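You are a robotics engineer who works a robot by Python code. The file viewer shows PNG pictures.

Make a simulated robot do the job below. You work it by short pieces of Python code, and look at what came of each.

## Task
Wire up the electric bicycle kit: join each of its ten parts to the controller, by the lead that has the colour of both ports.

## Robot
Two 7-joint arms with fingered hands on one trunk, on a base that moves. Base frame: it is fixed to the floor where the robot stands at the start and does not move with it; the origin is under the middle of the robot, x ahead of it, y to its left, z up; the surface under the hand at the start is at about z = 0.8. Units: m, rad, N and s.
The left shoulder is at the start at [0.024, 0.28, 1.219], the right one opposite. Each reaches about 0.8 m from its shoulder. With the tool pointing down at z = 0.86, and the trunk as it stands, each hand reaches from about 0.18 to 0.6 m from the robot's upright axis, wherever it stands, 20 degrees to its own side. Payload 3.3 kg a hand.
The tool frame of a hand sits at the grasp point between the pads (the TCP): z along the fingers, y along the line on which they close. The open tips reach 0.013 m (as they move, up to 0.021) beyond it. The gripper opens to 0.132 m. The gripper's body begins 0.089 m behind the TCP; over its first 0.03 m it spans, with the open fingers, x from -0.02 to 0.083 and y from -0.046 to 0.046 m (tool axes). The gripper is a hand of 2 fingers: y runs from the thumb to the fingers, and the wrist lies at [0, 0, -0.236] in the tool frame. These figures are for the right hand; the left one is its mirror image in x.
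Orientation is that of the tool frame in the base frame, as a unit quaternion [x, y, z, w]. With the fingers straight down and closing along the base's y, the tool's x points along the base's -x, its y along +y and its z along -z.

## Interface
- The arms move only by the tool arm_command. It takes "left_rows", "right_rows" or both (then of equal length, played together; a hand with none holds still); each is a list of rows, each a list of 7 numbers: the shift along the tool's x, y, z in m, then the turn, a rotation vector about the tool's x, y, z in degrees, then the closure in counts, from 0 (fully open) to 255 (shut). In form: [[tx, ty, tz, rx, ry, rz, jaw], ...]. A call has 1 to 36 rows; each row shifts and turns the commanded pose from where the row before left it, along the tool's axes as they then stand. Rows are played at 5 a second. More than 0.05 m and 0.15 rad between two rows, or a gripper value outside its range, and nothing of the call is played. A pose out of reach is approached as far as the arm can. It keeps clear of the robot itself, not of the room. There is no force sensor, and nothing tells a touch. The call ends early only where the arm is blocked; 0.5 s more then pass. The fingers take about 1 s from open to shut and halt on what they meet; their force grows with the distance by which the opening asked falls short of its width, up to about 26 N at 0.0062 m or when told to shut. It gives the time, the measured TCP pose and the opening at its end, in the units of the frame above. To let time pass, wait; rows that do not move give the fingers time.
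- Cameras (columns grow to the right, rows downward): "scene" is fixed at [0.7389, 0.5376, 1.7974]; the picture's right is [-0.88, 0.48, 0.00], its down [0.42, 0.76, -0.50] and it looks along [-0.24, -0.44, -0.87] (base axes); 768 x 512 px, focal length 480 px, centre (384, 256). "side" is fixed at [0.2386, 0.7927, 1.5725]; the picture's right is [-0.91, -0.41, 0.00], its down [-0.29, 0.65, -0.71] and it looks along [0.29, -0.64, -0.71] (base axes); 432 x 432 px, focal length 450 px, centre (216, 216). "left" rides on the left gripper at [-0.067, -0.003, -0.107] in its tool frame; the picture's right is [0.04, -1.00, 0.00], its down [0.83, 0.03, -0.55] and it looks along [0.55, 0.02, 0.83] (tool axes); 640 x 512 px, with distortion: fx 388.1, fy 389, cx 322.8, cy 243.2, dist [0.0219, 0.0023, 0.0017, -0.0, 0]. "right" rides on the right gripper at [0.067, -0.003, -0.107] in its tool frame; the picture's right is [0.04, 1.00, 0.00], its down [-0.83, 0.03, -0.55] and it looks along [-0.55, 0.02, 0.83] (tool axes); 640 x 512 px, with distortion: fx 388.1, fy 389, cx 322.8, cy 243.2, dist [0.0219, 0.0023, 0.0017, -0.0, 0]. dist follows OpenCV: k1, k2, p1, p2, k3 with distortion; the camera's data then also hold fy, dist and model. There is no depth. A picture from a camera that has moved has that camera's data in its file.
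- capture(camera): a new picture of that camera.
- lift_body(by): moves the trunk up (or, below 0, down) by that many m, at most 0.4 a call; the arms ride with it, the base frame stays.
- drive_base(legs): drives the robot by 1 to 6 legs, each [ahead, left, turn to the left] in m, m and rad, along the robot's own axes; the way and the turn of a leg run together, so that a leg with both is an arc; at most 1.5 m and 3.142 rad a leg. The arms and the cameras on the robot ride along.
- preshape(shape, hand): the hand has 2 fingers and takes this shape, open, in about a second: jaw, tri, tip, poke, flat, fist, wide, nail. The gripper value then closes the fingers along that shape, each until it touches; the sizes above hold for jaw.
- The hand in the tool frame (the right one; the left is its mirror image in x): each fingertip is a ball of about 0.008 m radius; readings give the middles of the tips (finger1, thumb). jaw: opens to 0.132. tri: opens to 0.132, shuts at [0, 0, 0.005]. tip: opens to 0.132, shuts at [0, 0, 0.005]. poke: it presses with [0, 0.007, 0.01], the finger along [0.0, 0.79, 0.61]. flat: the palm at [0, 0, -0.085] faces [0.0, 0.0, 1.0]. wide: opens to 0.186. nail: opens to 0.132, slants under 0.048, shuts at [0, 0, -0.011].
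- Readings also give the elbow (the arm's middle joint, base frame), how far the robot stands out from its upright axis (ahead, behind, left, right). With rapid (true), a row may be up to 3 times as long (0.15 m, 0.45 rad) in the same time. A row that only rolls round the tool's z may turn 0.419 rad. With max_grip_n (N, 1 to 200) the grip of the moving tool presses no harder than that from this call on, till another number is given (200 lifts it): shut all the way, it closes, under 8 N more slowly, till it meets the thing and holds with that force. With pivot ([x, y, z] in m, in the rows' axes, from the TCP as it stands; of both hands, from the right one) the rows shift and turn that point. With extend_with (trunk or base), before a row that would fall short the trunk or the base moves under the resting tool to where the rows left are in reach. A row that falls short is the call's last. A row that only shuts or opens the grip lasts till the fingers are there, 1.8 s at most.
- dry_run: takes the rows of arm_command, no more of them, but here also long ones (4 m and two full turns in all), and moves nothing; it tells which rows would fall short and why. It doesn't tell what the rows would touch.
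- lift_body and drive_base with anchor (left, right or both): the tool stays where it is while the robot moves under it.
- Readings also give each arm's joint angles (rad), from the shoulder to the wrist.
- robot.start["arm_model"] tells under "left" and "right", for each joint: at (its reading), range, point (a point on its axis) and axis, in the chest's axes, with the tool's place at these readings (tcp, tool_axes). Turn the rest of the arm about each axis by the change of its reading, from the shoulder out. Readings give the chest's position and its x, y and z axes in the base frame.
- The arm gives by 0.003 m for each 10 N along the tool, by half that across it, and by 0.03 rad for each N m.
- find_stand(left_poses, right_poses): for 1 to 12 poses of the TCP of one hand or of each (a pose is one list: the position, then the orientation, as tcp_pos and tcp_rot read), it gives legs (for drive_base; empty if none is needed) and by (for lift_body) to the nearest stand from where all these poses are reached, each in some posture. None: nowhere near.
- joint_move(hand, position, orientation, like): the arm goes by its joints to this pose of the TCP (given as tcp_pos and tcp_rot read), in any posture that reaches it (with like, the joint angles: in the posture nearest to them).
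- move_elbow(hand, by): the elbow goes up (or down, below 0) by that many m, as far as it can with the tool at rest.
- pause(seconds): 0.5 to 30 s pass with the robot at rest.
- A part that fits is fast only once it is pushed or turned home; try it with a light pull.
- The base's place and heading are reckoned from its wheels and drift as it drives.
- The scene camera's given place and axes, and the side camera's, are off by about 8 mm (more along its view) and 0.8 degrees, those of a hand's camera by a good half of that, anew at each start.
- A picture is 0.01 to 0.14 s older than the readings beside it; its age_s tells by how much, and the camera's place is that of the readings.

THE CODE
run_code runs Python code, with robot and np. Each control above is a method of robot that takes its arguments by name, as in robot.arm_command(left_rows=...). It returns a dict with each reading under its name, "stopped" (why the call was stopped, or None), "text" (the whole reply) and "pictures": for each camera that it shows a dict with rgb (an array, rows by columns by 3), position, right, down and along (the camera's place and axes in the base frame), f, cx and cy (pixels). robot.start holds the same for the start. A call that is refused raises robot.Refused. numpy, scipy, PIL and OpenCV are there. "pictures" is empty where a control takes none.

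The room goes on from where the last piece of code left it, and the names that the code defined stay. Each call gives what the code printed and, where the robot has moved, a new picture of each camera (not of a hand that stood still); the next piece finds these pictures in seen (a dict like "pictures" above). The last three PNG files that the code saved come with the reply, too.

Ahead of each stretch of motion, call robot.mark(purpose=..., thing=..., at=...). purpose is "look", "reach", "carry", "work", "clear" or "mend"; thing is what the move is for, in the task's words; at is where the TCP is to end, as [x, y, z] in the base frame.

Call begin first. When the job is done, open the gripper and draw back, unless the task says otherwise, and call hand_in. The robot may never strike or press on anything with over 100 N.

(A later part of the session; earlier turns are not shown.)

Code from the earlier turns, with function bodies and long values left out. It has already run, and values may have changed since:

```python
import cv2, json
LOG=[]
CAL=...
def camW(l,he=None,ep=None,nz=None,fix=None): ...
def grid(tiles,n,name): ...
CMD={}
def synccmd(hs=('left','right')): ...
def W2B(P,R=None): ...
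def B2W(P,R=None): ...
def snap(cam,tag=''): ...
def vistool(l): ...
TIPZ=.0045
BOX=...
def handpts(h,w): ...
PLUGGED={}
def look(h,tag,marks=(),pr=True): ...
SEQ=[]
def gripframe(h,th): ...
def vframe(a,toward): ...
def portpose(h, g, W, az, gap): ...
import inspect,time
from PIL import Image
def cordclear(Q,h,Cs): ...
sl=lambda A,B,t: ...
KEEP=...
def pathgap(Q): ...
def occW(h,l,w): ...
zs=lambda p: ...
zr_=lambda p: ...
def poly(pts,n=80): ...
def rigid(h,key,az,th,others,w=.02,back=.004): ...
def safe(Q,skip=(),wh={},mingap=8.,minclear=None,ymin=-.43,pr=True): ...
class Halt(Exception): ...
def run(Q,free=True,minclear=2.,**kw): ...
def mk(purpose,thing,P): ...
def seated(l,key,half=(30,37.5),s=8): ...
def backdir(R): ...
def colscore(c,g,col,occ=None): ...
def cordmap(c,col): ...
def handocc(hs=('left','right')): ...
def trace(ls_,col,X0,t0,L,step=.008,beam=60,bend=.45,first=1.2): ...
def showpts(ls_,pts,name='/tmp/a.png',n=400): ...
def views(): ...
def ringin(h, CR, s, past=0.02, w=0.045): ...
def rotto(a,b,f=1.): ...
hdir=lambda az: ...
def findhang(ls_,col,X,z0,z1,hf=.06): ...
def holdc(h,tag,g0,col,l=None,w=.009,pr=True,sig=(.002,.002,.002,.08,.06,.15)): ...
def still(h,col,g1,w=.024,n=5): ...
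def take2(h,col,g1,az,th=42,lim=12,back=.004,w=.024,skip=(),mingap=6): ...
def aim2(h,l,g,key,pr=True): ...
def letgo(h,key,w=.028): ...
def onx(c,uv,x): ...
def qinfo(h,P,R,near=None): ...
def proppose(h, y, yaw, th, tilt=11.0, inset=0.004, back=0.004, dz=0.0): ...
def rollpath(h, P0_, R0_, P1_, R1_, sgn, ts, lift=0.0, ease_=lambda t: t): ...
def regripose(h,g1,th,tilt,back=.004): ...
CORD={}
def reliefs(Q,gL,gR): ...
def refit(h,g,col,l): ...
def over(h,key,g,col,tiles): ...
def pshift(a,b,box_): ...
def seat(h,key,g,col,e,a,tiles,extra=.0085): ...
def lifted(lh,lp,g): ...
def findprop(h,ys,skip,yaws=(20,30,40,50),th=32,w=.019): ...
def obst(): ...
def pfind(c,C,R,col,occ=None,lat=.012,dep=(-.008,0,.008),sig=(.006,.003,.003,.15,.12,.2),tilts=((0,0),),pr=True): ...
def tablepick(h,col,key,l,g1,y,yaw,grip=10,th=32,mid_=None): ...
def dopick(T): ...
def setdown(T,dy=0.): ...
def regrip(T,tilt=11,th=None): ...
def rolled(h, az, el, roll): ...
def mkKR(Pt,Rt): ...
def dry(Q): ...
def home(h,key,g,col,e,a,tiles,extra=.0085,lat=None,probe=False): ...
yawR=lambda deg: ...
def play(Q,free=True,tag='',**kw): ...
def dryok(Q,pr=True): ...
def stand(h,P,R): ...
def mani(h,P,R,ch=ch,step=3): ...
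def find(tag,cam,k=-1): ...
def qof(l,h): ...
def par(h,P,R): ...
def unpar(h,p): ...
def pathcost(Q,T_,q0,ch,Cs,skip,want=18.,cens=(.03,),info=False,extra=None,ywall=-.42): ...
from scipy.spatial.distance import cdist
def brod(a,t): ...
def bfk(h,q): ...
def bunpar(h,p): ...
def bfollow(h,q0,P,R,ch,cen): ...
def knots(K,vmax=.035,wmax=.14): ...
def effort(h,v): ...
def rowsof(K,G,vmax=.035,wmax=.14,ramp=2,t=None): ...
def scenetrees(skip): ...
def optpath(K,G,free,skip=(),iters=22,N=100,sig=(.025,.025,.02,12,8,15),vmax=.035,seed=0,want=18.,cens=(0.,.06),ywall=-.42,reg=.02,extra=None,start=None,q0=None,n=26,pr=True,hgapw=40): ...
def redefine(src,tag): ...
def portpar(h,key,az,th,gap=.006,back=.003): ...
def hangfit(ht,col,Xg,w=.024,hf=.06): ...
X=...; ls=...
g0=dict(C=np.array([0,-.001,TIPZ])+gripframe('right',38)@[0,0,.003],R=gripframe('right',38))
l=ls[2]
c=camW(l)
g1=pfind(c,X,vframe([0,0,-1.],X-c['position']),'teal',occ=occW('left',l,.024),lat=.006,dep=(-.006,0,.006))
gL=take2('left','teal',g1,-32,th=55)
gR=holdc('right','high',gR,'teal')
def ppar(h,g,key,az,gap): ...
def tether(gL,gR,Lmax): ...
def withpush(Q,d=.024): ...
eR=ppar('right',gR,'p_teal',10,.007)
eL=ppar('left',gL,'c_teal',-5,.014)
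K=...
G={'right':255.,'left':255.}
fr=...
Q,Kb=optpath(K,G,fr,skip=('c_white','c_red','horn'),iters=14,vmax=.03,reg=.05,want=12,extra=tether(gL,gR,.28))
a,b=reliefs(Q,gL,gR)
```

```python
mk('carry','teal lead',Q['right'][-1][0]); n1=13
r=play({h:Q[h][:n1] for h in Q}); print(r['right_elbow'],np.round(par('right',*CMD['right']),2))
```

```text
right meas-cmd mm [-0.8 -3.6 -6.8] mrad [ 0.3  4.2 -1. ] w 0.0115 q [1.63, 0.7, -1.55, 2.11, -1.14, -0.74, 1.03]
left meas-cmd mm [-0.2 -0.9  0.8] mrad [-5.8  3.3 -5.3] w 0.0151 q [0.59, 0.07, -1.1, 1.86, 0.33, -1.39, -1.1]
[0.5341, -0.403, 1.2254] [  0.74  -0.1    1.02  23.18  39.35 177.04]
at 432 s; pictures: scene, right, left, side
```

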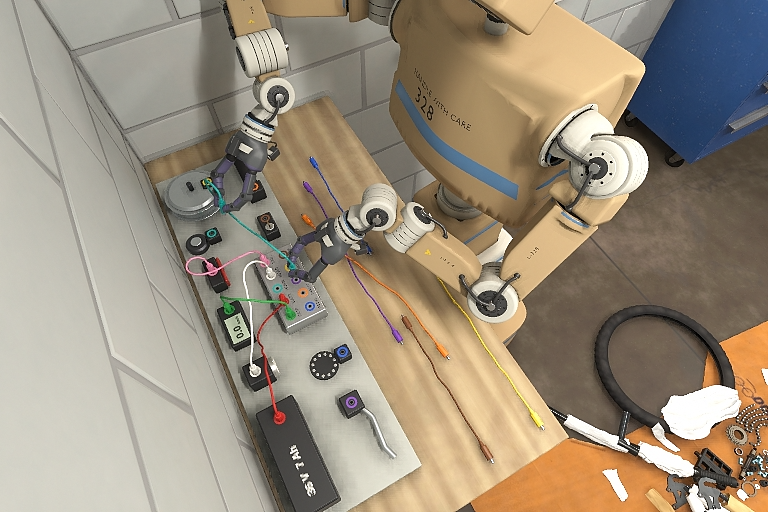

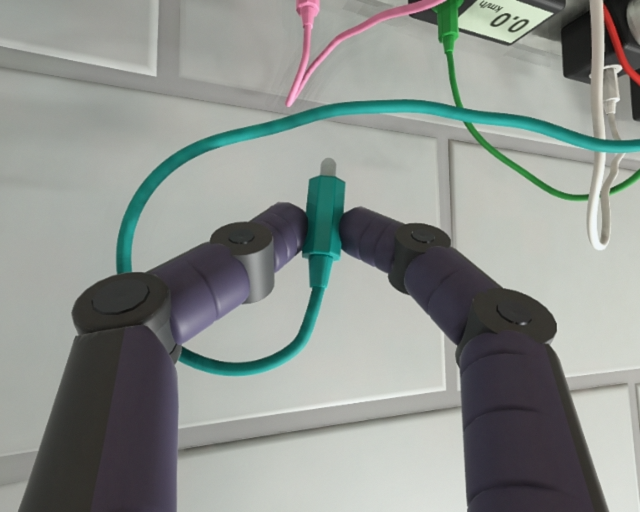

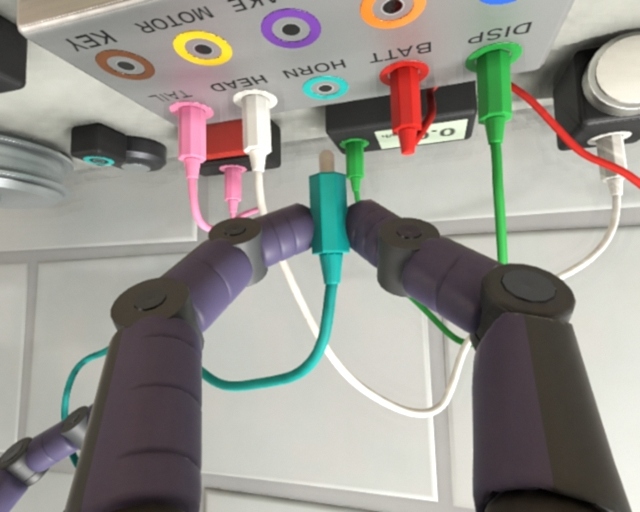

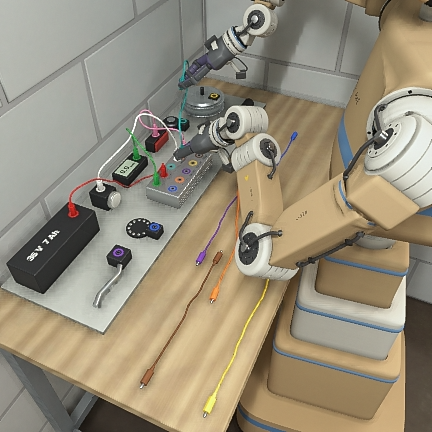

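```python
V=views(); SEQ.clear(); gR=holdc('right','mid',gR,'teal',l=V[3]); gL=holdc('left','mid',gL,'teal',l=V[2])
P,R=vistool(V[3]); X0=P+R@(gR['C']-gR['R'][:,2]*.022); tc_=trace(V,'teal',X0,-R@gR['R'][:,2],.34); print('pin',np.round(P+R@(gR['C']+gR['R'][:,2]*.0227),3)); print(np.round(tc_[::3],3)); showpts(V,tc_)
hp,nm=handpts('right',.015); Xh=P+hp[:,:3]@R.T; print({n:np.round(x,3).tolist() for n,x in zip(nm,Xh) if n[1:] in('ball','knuck','mid')})
```

```text
mid       up -1.8 side -0.5 along 4.3 theta 40.0 yaw 2.7 roll 0.8 (79/111) col 1.00 w 0.0115
mid       up 0.3 side 0.4 along 3.7 theta 49.6 yaw 0.7 roll 0.3 (86/112) col 1.00 w 0.0151
pin [ 0.75  -0.101  0.987]
[[ 0.744 -0.107  1.03 ]
 [ 0.739 -0.12   1.049]
 [ 0.749 -0.14   1.054]
 [ 0.751 -0.157  1.039]
 [ 0.751 -0.162  1.016]
 [ 0.749 -0.152  0.996]
 [ 0.743 -0.132  0.985]
 [ 0.736 -0.11   0.978]
 [ 0.729 -0.088  0.974]
 [ 0.722 -0.065  0.976]
 [ 0.713 -0.043  0.982]
 [ 0.705 -0.021  0.986]
 [ 0.696  0.001  0.983]
 [ 0.686  0.021  0.975]
 [ 0.675  0.036  0.962]]
{'fball': [0.739, -0.091, 1.014], 'fknuck': [0.72, -0.082, 1.022], 'fmid': [0.693, -0.082, 1.043], 'tball': [0.75, -0.119, 1.012], 'tknuck': [0.738, -0.134, 1.021], 'tmid': [0.724, -0.161, 1.039]}
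at 432 s; pictures: a.png
```

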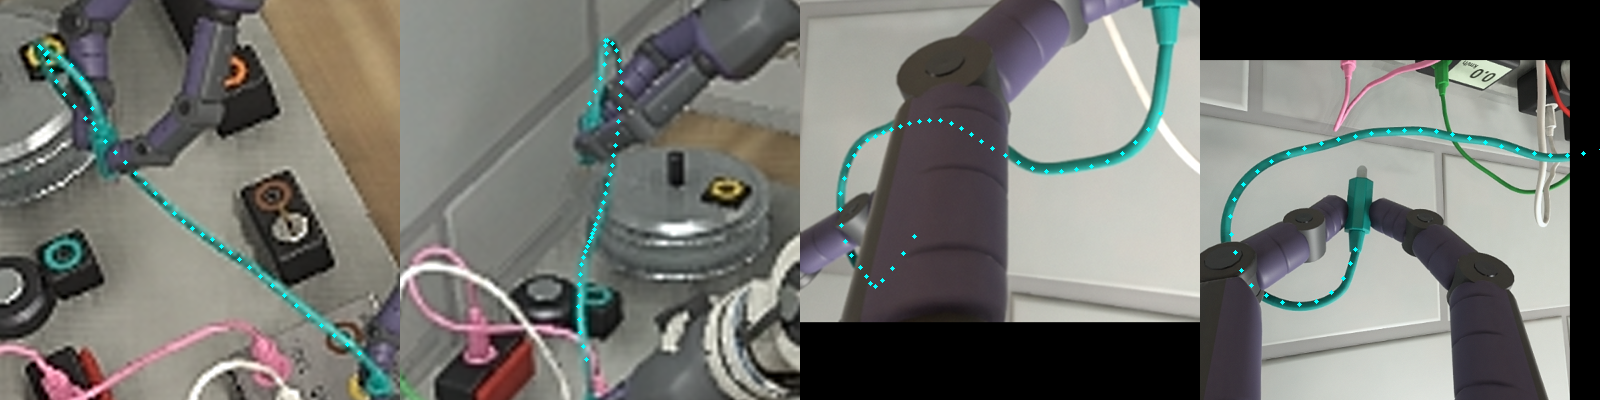

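```python
from scipy.optimize import minimize
def _tri(a,b,c): return 2*np.arctan2((a*np.cross(b,c)).sum(1),1+(a*b).sum(1)+(b*c).sum(1)+(c*a).sum(1))
def _cr(a,b): return np.c_[a[:,1]*b[:,2]-a[:,2]*b[:,1],a[:,2]*b[:,0]-a[:,0]*b[:,2],a[:,0]*b[:,1]-a[:,1]*b[:,0]]
def plugends(P,R,g): a=R@g['R'][:,2]; C=P+R@g['C']; return C-a*.022,-a,R@g['R'][:,0],C
def rodstep(S_,A,B,sph,Lg=.075,gj=.8,visc=.25,it=60,boxes=True):
    # A,B: (relief end, exit direction, material axis); x[0],x[1] and x[-2],x[-1] are held by the plugs
    x0=S_['x']; n=len(x0); l=S_['l']; EI=Lg**3; t0=np.diff(x0,axis=0); t0/=np.linalg.norm(t0,axis=1)[:,None]; x=x0.copy(); s=np.linspace(0,1,n)[:,None]
    x+=(A[0]-x0[1])*np.maximum(1-s*2.5,0)**2+(B[0]-x0[-2])*np.maximum(s*2.5-1.5,0)**2; x[0],x[1],x[-2],x[-1]=A[0]-A[1]*l,A[0],B[0],B[0]-B[1]*l; th0=S_['th']
    for (E,tt,sg,k) in((A,t0[0],1,'mA'),(B,t0[-1],-1,'mB')):
        tn=E[1]*sg; m=rotto(tt,tn)@S_[k]; th0+=-sg*np.arctan2(np.cross(m,E[2])@tn,m@E[2])
    near=sph[(cdist(sph[:,:3],x).min(1)-sph[:,3])<.03]; bx=np.array([b for b in BOX.values() if (np.maximum(np.maximum(b[0]-x[:,0],x[:,0]-b[1]),0)**2+np.maximum(np.maximum(b[2]-x[:,1],x[:,1]-b[3]),0)**2+np.maximum(x[:,2]-b[4],0)**2).min()<.03**2]+[(0,2,-2,2,.8)],float)
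    I,J=np.nonzero(np.triu(cdist(x,x)<.03,4)); ks=40*EI/l**3*.25; kc=ks*.05; out={}
    def f(z):
        x[2:-2]=z.reshape(-1,3)*.003; e=x[1:]-x[:-1]; le=np.sqrt((e*e).sum(1))[:,None]; t=e/le; c=(t[1:]*t[:-1]).sum(1); cr=_cr(t[:-1],t[1:])
        th=th0+(2*np.arctan2((t0[:-1]*_cr(t0[1:],t[1:])).sum(1),1+(t0[:-1]*t0[1:]).sum(1)+(t0[1:]*t[1:]).sum(1)+(t[1:]*t0[:-1]).sum(1))+2*np.arctan2((t0[:-1]*-cr).sum(1),1+(t0[:-1]*t[1:]).sum(1)+c+(t[:-1]*t0[:-1]).sum(1))).sum()*SGN
        kt=gj*EI/(l*(n-3)); E=ks/2*((le-l)**2).sum()+EI/l*(1-c).sum()+kt/2*th**2+l*x[:,2].sum()+visc*l/2/.01*((x-x0)**2).sum(); out['th']=th
        ge=ks*(le-l)*t; kb=cr/(1+c)[:,None]*kt*th*GS; ge[:-1]+=(-EI/l*(t[1:]-c[:,None]*t[:-1])+kb)/le[:-1]; ge[1:]+=(-EI/l*(t[:-1]-c[:,None]*t[1:])+kb)/le[1:]
        g=visc*l/.01*(x-x0); g[:,2]+=l; g[1:]+=ge; g[:-1]-=ge
        if len(near):
            D=cdist(x,near[:,:3]); p=np.maximum(near[:,3]+.003-D,0); E+=kc/2*(p*p).sum(); w=kc*p/(D+1e-9); g-=w.sum(1)[:,None]*x-w@near[:,:3]
        if len(I):
            d=x[I]-x[J]; D=np.sqrt((d*d).sum(1)); p=np.maximum(.009-D,0); E+=kc/2*(p*p).sum(); w=(kc*p/D)[:,None]*d; np.add.at(g,I,-w); np.add.at(g,J,w)
        q=np.stack([x[:,None,0]-bx[:,0],bx[:,1]-x[:,None,0],x[:,None,1]-bx[:,2],bx[:,3]-x[:,None,1],bx[:,4]-x[:,None,2]],-1)+.002; k=q.argmin(-1); p=np.maximum(q.min(-1),0); E+=kc/2*(p*p).sum(); g+=kc*(p[...,None]*_BD[k]).sum(1)
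        return E*1e4,g[2:-2].ravel()*30
    r=minimize(f,x[2:-2].ravel()/.003,jac=True,method='L-BFGS-B',options=dict(maxiter=it,maxcor=20,ftol=1e-12)); f(r.x)
    return dict(x=x.copy(),l=l,th=out['th'],mA=A[2],mB=B[2],f=f,z=r.x)
_BD=np.array([[1,0,0],[-1,0,0],[0,1,0],[0,-1,0],[0,0,-1.]]); SGN=1; GS=1
def spheres(poses,gs,skipcol=None):
    o=[np.c_[np.vstack([poly(v,int(len(v)*2.2)) for k,v in CORD.items() if k!=skipcol]),np.zeros(sum(int(len(v)*2.2) for k,v in CORD.items() if k!=skipcol))+.003]]
    for k in PLUGGED:
        if not(skipcol and k.endswith(skipcol)): o.append([[*(CAL['W'][k]+[0,0,z]),r_] for z,r_ in((.005,.0065),(.013,.0065),(.021,.0065),(.03,.0035))])
    for h,(P,R,w) in poses.items():
        hp,nm=handpts(h,w); hp=hp[[not x.endswith('nail') for x in nm]]; o.append(np.c_[P+hp[:,:3]@R.T,hp[:,3]])
        if gs.get(h) is not None: C=P+R@gs[h]['C']; a=R@gs[h]['R'][:,2]; o.append([[*(C+a*z),r_] for z,r_ in((-.008,.0062),(-.002,.0062),(.004,.0062),(.008,.0062),(.015,.003),(.02,.003))])
    return np.vstack(o)
def rodinit(A,B,L,n=None):
    n=n or int(L/.008); p=poly([A[0],A[0]+A[1]*.015,A[0]+A[1]*.03+(B[0]-A[0])*[.1,.1,.05],B[0]+B[1]*np.linalg.norm(B[0]-A[0])*.6,B[0]],200); d=np.r_[0,np.cumsum(np.linalg.norm(np.diff(p,axis=0),axis=1))]
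    x=np.c_[[np.interp(np.linspace(0,d[-1],n+1),d,p[:,i]) for i in range(3)]].T; l=L/n; return dict(x=np.vstack([A[0]-A[1]*l,x,B[0]-B[1]*l]),l=l,th=0.,mA=A[2],mB=B[2])
def rodrun(S_,Q,gs,hA,sub=3,settle=6,start=None,col=None,**kw):
    hB='left' if hA=='right' else 'right'; prev=dict(start or {h:CMD[h] for h in CMD}); n=len(next(iter(Q.values()))); hist=[]
    for i in list(range(n))+[n-1]*(settle//sub):
        for u in np.arange(1,sub+1)/sub:
            ps={h:((prev[h][0]+(Q[h][i][0]-prev[h][0])*u,sl(prev[h][1],Q[h][i][1],u)) if h in Q else prev[h][:2]) for h in prev}; ps={h:(*B2W(*ps[h]),.014) for h in ps}
            S_=rodstep(S_,plugends(*ps[hA][:2],gs[hA]),plugends(*ps[hB][:2],gs[hB]),spheres(ps,gs,col),**kw)
        prev.update({h:Q[h][i][:2] for h in Q}); hist.append((S_,ps))
    return hist
# sign check of the twist term against finite differences
l0=[l for l in LOG if l['tag']=='high' and l['cam']=='right'][-1]; st0={h:l0['cmd'][h] for h in('left','right')}; gs={'left':gL,'right':gR}
A=plugends(*B2W(*st0['right']),gR); B=plugends(*B2W(*st0['left']),gL); S0=rodinit(A,B,.352); S0['x'][5:-5]+=np.random.default_rng(0).normal(size=S0['x'][5:-5].shape)*.001; S0['th']=5.
for GS in(1,-1):
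    S1=rodstep(S0,A,B,np.array([[9,9,9,.01]]),it=1); z=S1['z']; dz=np.random.default_rng(1).normal(size=z.shape)*1e-5; print(GS,S1['f'](z+dz)[0]-S1['f'](z-dz)[0],2*S1['f'](z)[1]@dz)
# holonomy sign: compare with explicit parallel transport
def twist(x,mA,mB):
    t=np.diff(x,axis=0); t/=np.linalg.norm(t,axis=1)[:,None]; m=mA
    for a,b in zip(t,t[1:]): m=rotto(a,b)@m
    return np.arctan2(np.cross(m,mB)@t[-1],m@mB)
S0['x'][[0,1,-2,-1]]=S1['x'][[0,1,-2,-1]]; S0['th']=0; S1=rodstep(S0,A,B,np.array([[9,9,9,.01]]),it=50); print(S1['th'],twist(S1['x'],A[2],B[2])-twist(S0['x'],A[2],B[2]))
```

```text
1 0.02084889258367184 0.02084889261702363
-1 0.020920256304634677 0.020867640740574435
-0.040097159540642725 -0.0400971595405204
at 432 s; pictures: none, as the robot has not moved
```

```python
GS=1
def relax(S_,ps,gs,hA,col,k=12,**kw):
    hB='left' if hA=='right' else 'right'; kw={**kw,'visc':.03,'it':150}
    for i in range(k): S_=rodstep(S_,plugends(*ps[hA][:2],gs[hA]),plugends(*ps[hB][:2],gs[hB]),spheres(ps,gs,col),**kw)
    return S_
def rodplot(items,name='/tmp/a.png',box=((.55,.9),(-.36,.36),(.8,1.3)),sc=900):
    cols=[]
    for S_,ps,ref in items:
        ims=[]
        for (i,j) in((1,0),(1,2),(0,2)):
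            W_=int((box[i][1]-box[i][0])*sc); H=int((box[j][1]-box[j][0])*sc); im=np.full((H,W_,3),235,np.uint8)
            px=lambda p:(int(((box[i][1]-p[i]) if i==1 else (p[i]-box[i][0]))*sc),int((box[j][1]-p[j])*sc))
            for k,b in BOX.items():
                if k not in('plate','wall'): cv2.rectangle(im,px([b[0],b[2],.81]),px([b[1],b[3],b[4]]),(190,190,190),1)
            for k,v in CORD.items(): cv2.polylines(im,[np.array([px(p) for p in v])],False,(150,150,200),1)
            for k,W in CAL['W'].items(): cv2.circle(im,px(W),3,(90,90,90),1)
            for h,(P,R,w) in ps.items():
                hp,nm=handpts(h,w)
                for p,r_,x in zip(P+hp[:,:3]@R.T,hp[:,3],nm):
                    if x[1:]!='nail' and x!='wrist': cv2.circle(im,px(p),int(r_*sc),(150,100,180),1)
            cv2.polylines(im,[np.array([px(p) for p in S_['x']])],False,(0,130,120),2)
            if ref is not None:
                for p in ref: cv2.circle(im,px(p),1,(255,0,0),-1)
            ims.append(im)
        H=max(i_.shape[0] for i_ in ims); cols.append(np.hstack([np.pad(i_,((0,H-i_.shape[0]),(0,4),(0,0))) for i_ in ims]))
    Image.fromarray(np.vstack([np.pad(c_,((0,4),(0,0),(0,0))) for c_ in cols])).save(name)
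KEEP.update(rodstep=rodstep,rodrun=rodrun,relax=relax,rodplot=rodplot,spheres=spheres,plugends=plugends,rodinit=rodinit,_cr=_cr)
Qp={h:Q[h][:13] for h in Q}; ps0={h:(*B2W(*st0[h]),.014) for h in st0}; res={}; t0=time.time()
for Lg,gj in((.06,.8),(.075,.8),(.09,.8),(.075,.3)):
    S_=relax(rodinit(A,B,.356),ps0,gs,'right','teal',Lg=Lg,gj=0.); S_['th']=0.
    H=rodrun(S_,Qp,gs,'right',start=st0,col='teal',Lg=Lg,gj=gj); res[Lg,gj]=H; x=H[-1][0]['x']; print(Lg,gj,'th %.2f'%H[-1][0]['th'],'err mm %.1f'%(cdist(tc_,poly(x,200)).min(1).mean()*1e3),'%.0f s'%(time.time()-t0))
rodplot([(*res[k][-1],tc_) for k in list(res)[:4]],box=((.6,.86),(-.25,.15),(.88,1.14)))
```

```text
0.06 0.8 th -2.65 err mm 31.7 2 s
0.075 0.8 th -2.67 err mm 34.2 4 s
0.09 0.8 th -2.68 err mm 34.5 6 s
0.075 0.3 th -2.86 err mm 35.1 8 s
at 432 s; pictures: a.png
```

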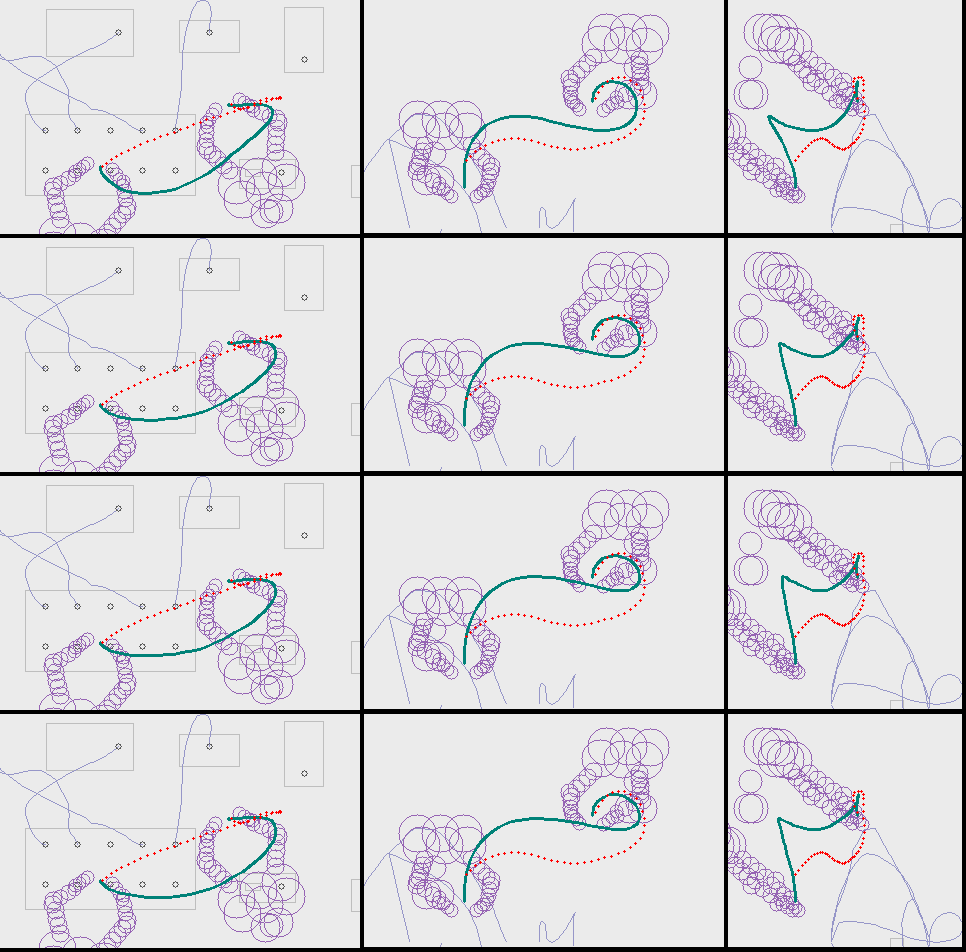

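```python
res={}
for L_ in(.365,.38):
  for Lg,gj in((.03,.8),(.04,.8),(.05,.8),(.04,.2),(.05,.2),(.04,.02)):
    S_=relax(rodinit(A,B,L_),ps0,gs,'right','teal',Lg=Lg,gj=0.); S_['th']=0.
    H=rodrun(S_,Qp,gs,'right',start=st0,col='teal',Lg=Lg,gj=gj,visc=.1); x=H[-1][0]['x']; e_=cdist(tc_,poly(x,200)).min(1).mean()*1e3; res[L_,Lg,gj]=(e_,H); print(L_,Lg,gj,'th %.2f'%H[-1][0]['th'],'err mm %.1f'%e_)
bk=sorted(res,key=lambda k:res[k][0])[:3]; print(bk)
rodplot([(*res[k][1][-1],tc_) for k in bk],box=((.6,.86),(-.25,.15),(.88,1.14)))
```

```text
0.365 0.03 0.8 th 2.95 err mm 39.4
0.365 0.04 0.8 th 0.58 err mm 37.1
0.365 0.05 0.8 th -3.09 err mm 34.4
0.365 0.04 0.2 th -3.19 err mm 30.6
0.365 0.05 0.2 th -3.15 err mm 35.1
0.365 0.04 0.02 th -3.89 err mm 28.9
0.38 0.03 0.8 th -0.53 err mm 39.3
0.38 0.04 0.8 th -0.67 err mm 41.7
0.38 0.05 0.8 th -3.29 err mm 35.7
0.38 0.04 0.2 th 2.12 err mm 26.8
0.38 0.05 0.2 th -3.33 err mm 36.1
0.38 0.04 0.02 th 2.49 err mm 28.4
[(0.38, 0.04, 0.2), (0.38, 0.04, 0.02), (0.365, 0.04, 0.02)]
at 432 s; pictures: a.png
```

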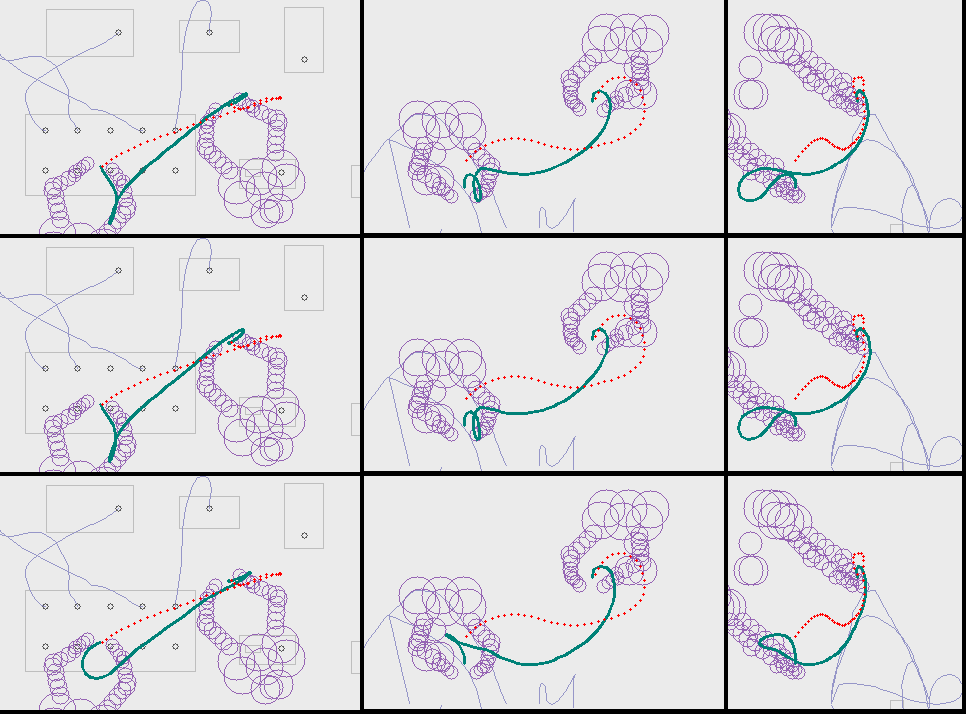

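```python
def rodfrom(pts,A,B,th=0.):
    p=poly(np.vstack([A[0],pts[np.linalg.norm(pts-A[0],axis=1).cumsum()>.012][np.linalg.norm(pts-B[0],axis=1)[np.linalg.norm(pts-A[0],axis=1).cumsum()>.012]>.02],B[0]+B[1]*.01,B[0]]),300); d=np.r_[0,np.cumsum(np.linalg.norm(np.diff(p,axis=0),axis=1))]; n=int(d[-1]/.008)
    x=np.array([np.interp(np.linspace(0,d[-1],n+1),d,p[:,i]) for i in range(3)]).T; l=d[-1]/n; return dict(x=np.vstack([A[0]-A[1]*l,x,B[0]-B[1]*l]),l=l,th=th,mA=A[2],mB=B[2])
psn={'right':(*vistool(V[3]),.014),'left':(*vistool(V[2]),.014)}; An=plugends(*psn['right'][:2],gR); Bn=plugends(*psn['left'][:2],gL); Sn=rodfrom(tc_,An,Bn); print('length',Sn['l']*(len(Sn['x'])-3))
S_=relax(rodinit(A,B,.365),ps0,gs,'right','teal',Lg=.07,gj=0.); tw0=twist(S_['x'],A[2],B[2]); tw=(twist(Sn['x'],An[2],Bn[2])-tw0+np.pi)%(2*np.pi)-np.pi; print('twist',tw); Sn['th']=tw
S_['th']=0; H=rodrun(S_,Qp,gs,'right',start=st0,col='teal',Lg=.07,gj=.8,visc=.02,it=250); print([ (round(s_['th'],2),round((twist(s_['x'],s_['mA'],s_['mB'])-tw0+np.pi)%(2*np.pi)-np.pi,2)) for s_,_ in H[::3]])
out=[(*H[-1],tc_)]
for Lg in(.055,.07,.1):
    S2=relax(Sn,psn,gs,'right','teal',k=25,Lg=Lg,gj=.8); print(Lg,S2['th'],cdist(tc_,poly(S2['x'],200)).min(1).mean()*1e3); out.append((S2,psn,tc_))
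rodplot(out,box=((.6,.86),(-.25,.15),(.88,1.14)))
```

```text
length 0.3543261018835101
twist -0.2778005282729299
[(np.float64(-0.02), np.float64(-0.02)), (np.float64(-0.45), np.float64(-0.45)), (np.float64(-0.92), np.float64(-0.92)), (np.float64(-0.78), np.float64(-0.78)), (np.float64(-1.06), np.float64(-1.06))]
0.055 -0.520124931109098 25.870649197491687
0.07 -0.84626063511005 17.784967808003476
0.1 -1.1790066881492811 13.807053918526714
at 432 s; pictures: a.png
```

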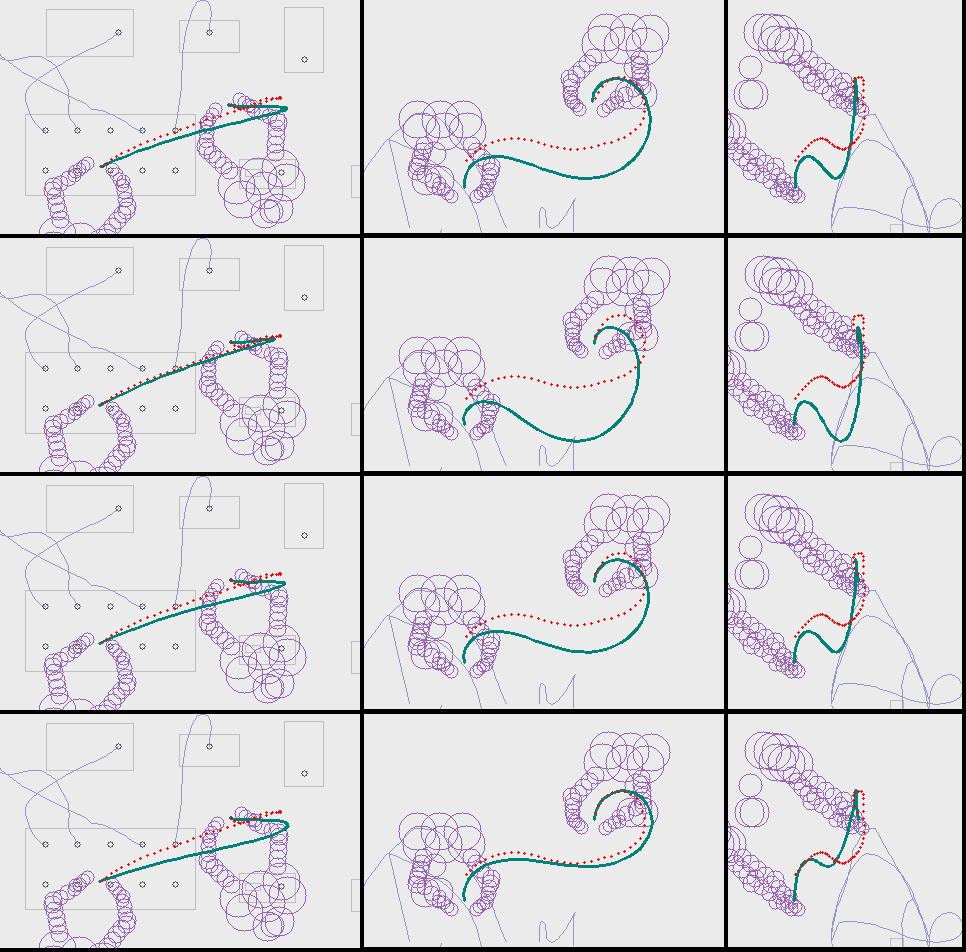

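```python
RK=dict(Lg=.09,gj=.6,visc=.03,it=200)
def crossing(S_,ps,h,g,first=True):
    P,R,_=ps[h]; a=R@g['R'][:,2]; C=P+R@g['C']; f=R[:,2]-a*(R[:,2]@a); f/=np.linalg.norm(f); s=np.cross(f,a); x=S_['x'] if first else S_['x'][::-1]; d=x[5:]-C; y=d@s; i=np.nonzero(y[1:]*y[:-1]<0)[0]
    return [(int(d[j]@f*1e3),int(-d[j]@a*1e3)) for j in i if np.linalg.norm(d[j])<.13]
KEEP.update(crossing=crossing,rodfrom=rodfrom,twist=twist)
synccmd(('right',)); pR=par('right',*CMD['right']); pL=par('left',*CMD['left']); print(np.round(pR,3),np.round(pL,3))
eR=ppar('right',gR,'p_teal',10,.007); eL=ppar('left',gL,'c_teal',-5,.014)
Sn=relax(rodfrom(tc_,An,Bn,tw),psn,gs,'right','teal',k=10,**RK); out=[]; cand={}
for nm_,k0,k1 in (('pitch',[.725,-.09,1.01,32,68,180],[.725,-.11,.95,30,68,185]),('yaw',[.715,-.07,1.02,55,50,185],[.715,-.08,.95,52,52,190]),('roll',[.72,-.09,1.01,40,60,205],[.725,-.11,.95,35,60,215])):
    K={'right':np.array([k0,k1,[.77,-.165,.915,15,55,186],eR+[-.003,0,.02,0,0,0],eR]),'left':np.array([pL+[.008,0,.012,0,0,0],pL+[.01,-.003,.015,5,0,0],[.68,.033,.925,-8,40,181],eL+[-.02,.002,.012,0,0,0],eL])}
    print(nm_); Q,_=optpath(K,G,{},skip=('c_white','c_red','horn'),vmax=.03); cand[nm_]=K
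    H=rodrun(Sn,Q,gs,'right',col='teal',sub=2,**RK); print([crossing(s_,p_,'right',gR) for s_,p_ in H[::2]]); out.append((*H[-1],None))
rodplot(out,box=((.6,.89),(-.3,.15),(.8,1.08)))
```

```text
[  0.74   -0.108   1.014  23.212  39.561 176.9  ] [  0.672   0.039   0.924 -14.903  40.014 179.839]
pitch
left end q [0.77, -0.01, -1.26, 1.51, 0.22, -1.34, -0.69] elbow [0.4, 0.27, 1.01] min y 0.274 margin 0.39
   clearance 1.6 (mid 17.0) body 0.061
right end q [1.46, 0.66, -1.79, 1.67, -0.82, -0.7, 0.75] elbow [0.53, -0.4, 1.18] min y -0.403 margin 0.15
   clearance 47.7 (mid 50.5) body 0.175
   gap 82 {'leftlen': 0.4, 'rightlen': 1.6, 'rightlim': 6.4, 't': 1.1}
cost 9.5 -> 9.5 1 s
right [[0.725, -0.09, 1.01, 32.0, 68.0, 180.0], [0.725, -0.11, 0.95, 30.0, 68.0, 185.0], [0.77, -0.165, 0.915, 15.0, 55.0, 186.0], [0.786, -0.188, 0.895, 7.0, 50.0, 184.0], [0.789, -0.188, 0.875, 7.0, 50.0, 184.0]]
left [[0.68, 0.039, 0.936, -15.0, 40.0, 180.0], [0.682, 0.036, 0.939, -10.0, 40.0, 180.0], [0.68, 0.033, 0.925, -8.0, 40.0, 181.0], [0.692, 0.03, 0.907, -4.0, 40.0, 181.0], [0.712, 0.028, 0.895, -4.0, 40.0, 181.0]]
[[(-36, -36)], [(-21, -42)], [(-7, -30)], [(-33, 4)], [(-45, 12)], [(-48, 13)], [(-46, 12)], [(-44, 10)]]
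yaw
left end q [0.77, -0.01, -1.26, 1.51, 0.22, -1.34, -0.69] elbow [0.4, 0.27, 1.01] min y 0.274 margin 0.39
   clearance 1.6 (mid 19.5) body 0.061
right end q [1.34, 0.69, -1.6, 1.66, -0.89, -0.75, 0.65] elbow [0.53, -0.41, 1.16] min y -0.427 margin 0.38
   clearance 32.4 (mid 32.4) body 0.176
   gap 63 {'leftlen': 0.4, 'rightlen': 2.1, 'rightelb': 1.6, 't': 1.5}
cost 5.6 -> 5.6 1 s
right [[0.715, -0.07, 1.02, 55.0, 50.0, 185.0], [0.715, -0.08, 0.95, 52.0, 52.0, 190.0], [0.77, -0.165, 0.915, 15.0, 55.0, 186.0], [0.786, -0.188, 0.895, 7.0, 50.0, 184.0], [0.789, -0.188, 0.875, 7.0, 50.0, 184.0]]
left [[0.68, 0.039, 0.936, -15.0, 40.0, 180.0], [0.682, 0.036, 0.939, -10.0, 40.0, 180.0], [0.68, 0.033, 0.925, -8.0, 40.0, 181.0], [0.692, 0.03, 0.907, -4.0, 40.0, 181.0], [0.712, 0.028, 0.895, -4.0, 40.0, 181.0]]
[[(-37, -36)], [(-26, -42)], [(-12, -41)], [(17, -8)], [(50, 37)], [(87, 67)], [(34, 81)], [], [], []]
roll
left end q [0.77, -0.01, -1.26, 1.51, 0.22, -1.34, -0.69] elbow [0.4, 0.27, 1.01] min y 0.274 margin 0.39
   clearance 1.6 (mid 19.5) body 0.060
right end q [1.36, 0.68, -1.63, 1.66, -0.88, -0.74, 0.67] elbow [0.53, -0.41, 1.16] min y -0.408 margin 0.25
   clearance 47.7 (mid 53.8) body 0.176
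   gap 90 {'leftlen': 0.4, 'rightlen': 2.1, 'rightlim': 0.1, 't': 1.6}
cost 4.3 -> 4.3 0 s
right [[0.72, -0.09, 1.01, 40.0, 60.0, 205.0], [0.725, -0.11, 0.95, 35.0, 60.0, 215.0], [0.77, -0.165, 0.915, 15.0, 55.0, 186.0], [0.786, -0.188, 0.895, 7.0, 50.0, 184.0], [0.789, -0.188, 0.875, 7.0, 50.0, 184.0]]
left [[0.68, 0.039, 0.936, -15.0, 40.0, 180.0], [0.682, 0.036, 0.939, -10.0, 40.0, 180.0], [0.68, 0.033, 0.925, -8.0, 40.0, 181.0], [0.692, 0.03, 0.907, -4.0, 40.0, 181.0], [0.712, 0.028, 0.895, -4.0, 40.0, 181.0]]
[[(-36, -36)], [(-23, -40)], [(0, -33)], [(24, -20)], [(62, 44)], [], [(64, 102)], [], [], [], []]
at 432 s; pictures: a.png
```

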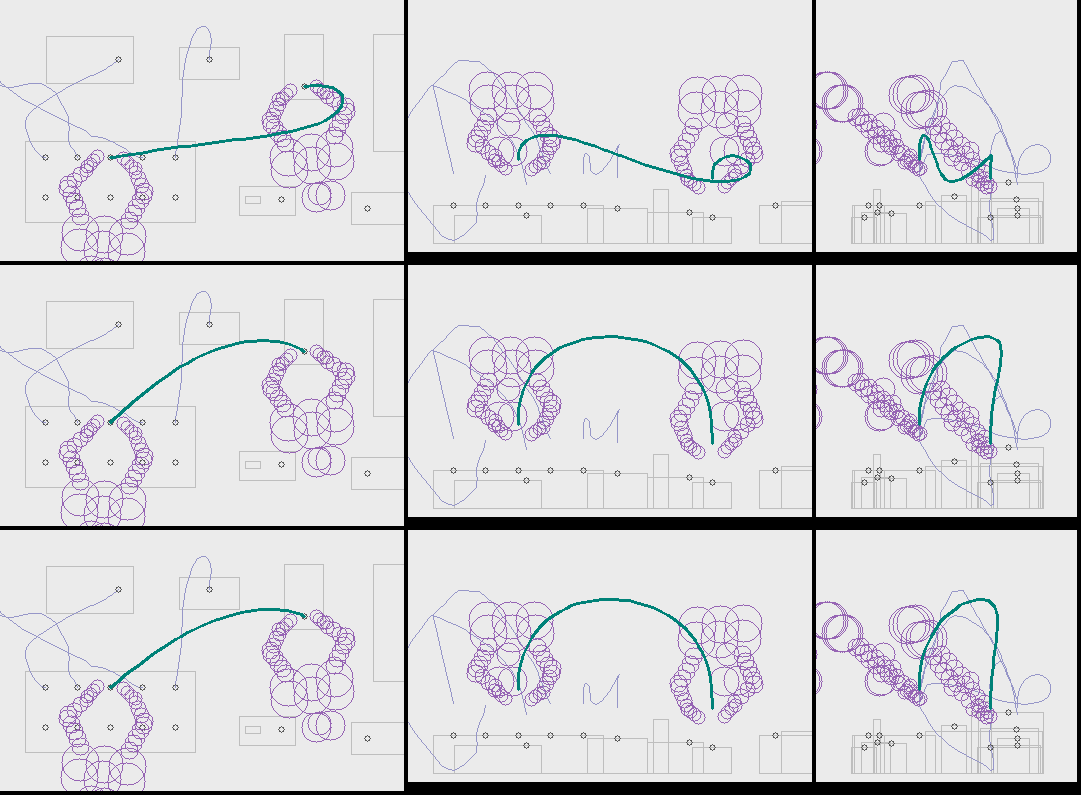

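```python
Q,_=optpath(cand['roll'],G,{},skip=('c_white','c_red','horn'),vmax=.03,pr=False); n1=9
ok=safe(Q,minclear=0) and dryok(withpush(Q)); print(len(Q['left']))
if ok:
    mk('carry','teal lead',Q['right'][-1][0]); r=play({h:Q[h][:n1] for h in Q}); print(r['right_elbow'],np.round(par('right',*CMD['right']),2))
```

```text
left n18 margin 0.37(q2) end [0.75, -0.03, -1.25, 1.51, 0.31, -1.33, -0.8] elbow y 0.27..0.29 z>0.98 clear ((7.0, 'c_white.cord', 'fknuck'), 17)
right n18 margin 0.25(q5) end [1.37, 0.68, -1.65, 1.66, -0.87, -0.74, 0.68] elbow y -0.41..-0.38 z>1.16 clear ((23.6, 'horn', 'fnail'), 17)
arm gap 0.116 hand gap ((93.2, 'fmid', 'fmid'), 7)
18
right meas-cmd mm [0.8 2.  0.3] mrad [-2.5  0.6  0.8] w 0.0114 q [1.69, 0.62, -1.66, 1.82, -1.12, -0.28, 0.08]
left meas-cmd mm [ 0.1 -1.5  1.1] mrad [ 0.5  6.  -5.1] w 0.0151 q [0.73, 0.04, -1.18, 1.81, 0.38, -1.5, -0.99]
[0.5399, -0.3874, 1.2302] [  0.73  -0.11   0.95  34.82  60.05 215.09]
at 435 s; pictures: scene, right, left, side
```

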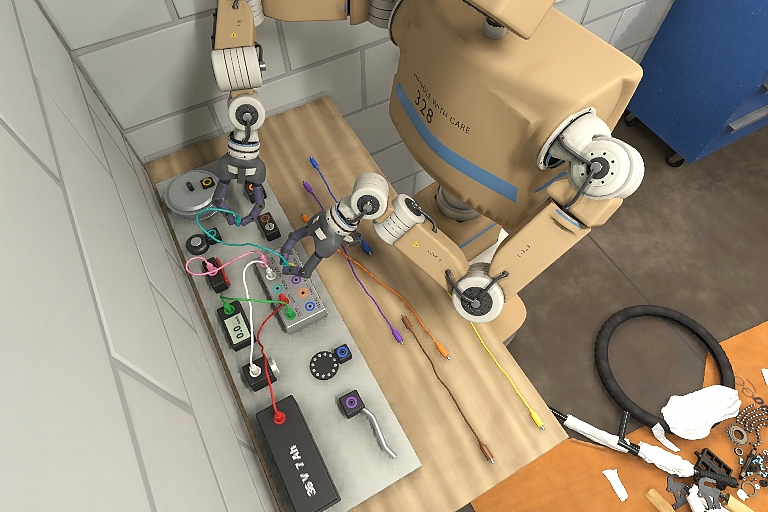

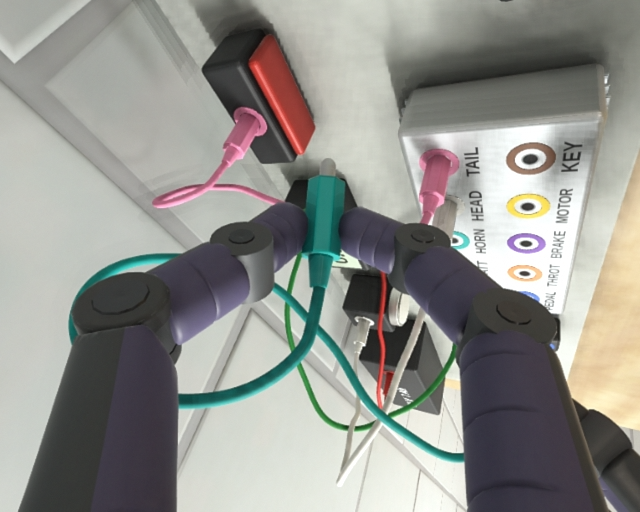

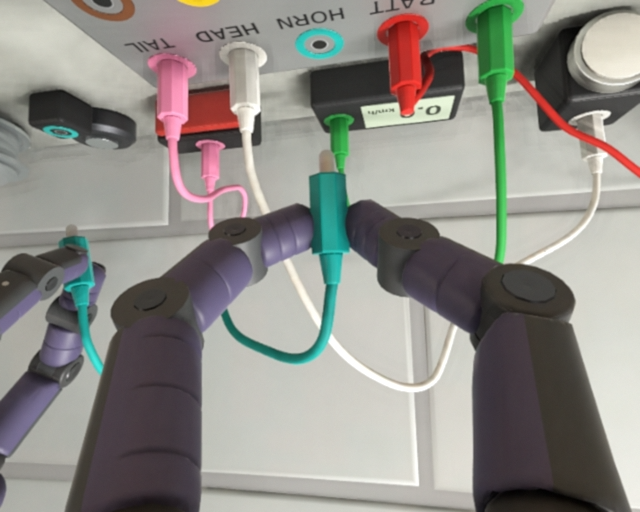

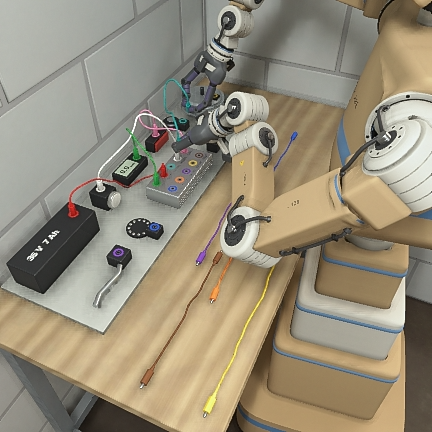

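```python
SEQ.clear(); gR=holdc('right','mid',gR,'teal'); gL=holdc('left','mid',gL,'teal')
eR=ppar('right',gR,'p_teal',12,.007); eL=ppar('left',gL,'c_teal',-5,.014)
K={'right':np.array([[.768,-.165,.92,18,55,192],eR+[-.003,0,.02,0,0,0],eR]),'left':np.array([[.683,.032,.922,-7,40,181],eL+[-.018,.001,.01,0,0,0],eL])}
Q,_=optpath(K,G,{},skip=('c_white','c_red','horn'),vmax=.025,pr=False)
if safe(Q,minclear=0) and dryok(withpush(Q)):
    r=play(Q); tiles=[]
    gR,eR_,aR,lR=over('right','p_teal',gR,'teal',tiles); gL,eL_,aL,lL=over('left','c_teal',gL,'teal',tiles); grid(tiles,2,'/tmp/a.png')
```

```text
mid       up -1.1 side -0.6 along 4.1 theta 39.1 yaw 2.6 roll -0.4 (74/110) col 1.00 w 0.0114
mid       up 0.4 side 0.4 along 3.6 theta 49.9 yaw 0.6 roll 0.3 (84/113) col 1.00 w 0.0151
left n10 margin 0.37(q2) end [0.76, -0.03, -1.25, 1.54, 0.34, -1.36, -0.82] elbow y 0.27..0.29 z>0.99 clear ((6.9, 'c_white.cord', 'fknuck'), 9)
right n10 margin 0.35(q5) end [1.41, 0.7, -1.65, 1.68, -0.89, -0.69, 0.67] elbow y -0.41..-0.39 z>1.16 clear ((23.3, 'horn', 'fnail'), 9)
arm gap 0.119 hand gap ((96.6, 'fmid', 'fmid'), 0)
right meas-cmd mm [ 2.5 -1.1 -0.5] mrad [-3.  -1.1 -3. ] w 0.0114 q [1.4, 0.7, -1.67, 1.68, -0.86, -0.7, 0.66]
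left meas-cmd mm [-0.8 -0.6  2.1] mrad [-1.9  2.7 -1.6] w 0.015 q [0.74, -0.04, -1.26, 1.52, 0.41, -1.34, -0.88]
over      up -1.2 side -0.5 along 4.1 theta 39.8 yaw 2.1 roll -0.6 (77/108) col 1.00 w 0.0114
tip-port mm [1.4 0.  6.3] tilt deg [-0.6 -0.8] ring 83 [-1.6 -0.4  1.1]
over      up 1.1 side 0.4 along 3.5 theta 50.9 yaw 0.2 roll -0.1 (73/121) col 1.00 w 0.015
tip-port mm [-1.9  0.5 15.2] tilt deg [-1.1  0.5] ring 81 [ 0.1 -0.1 -0.2]
at 437 s; pictures: scene, right, left, side, a.png
```

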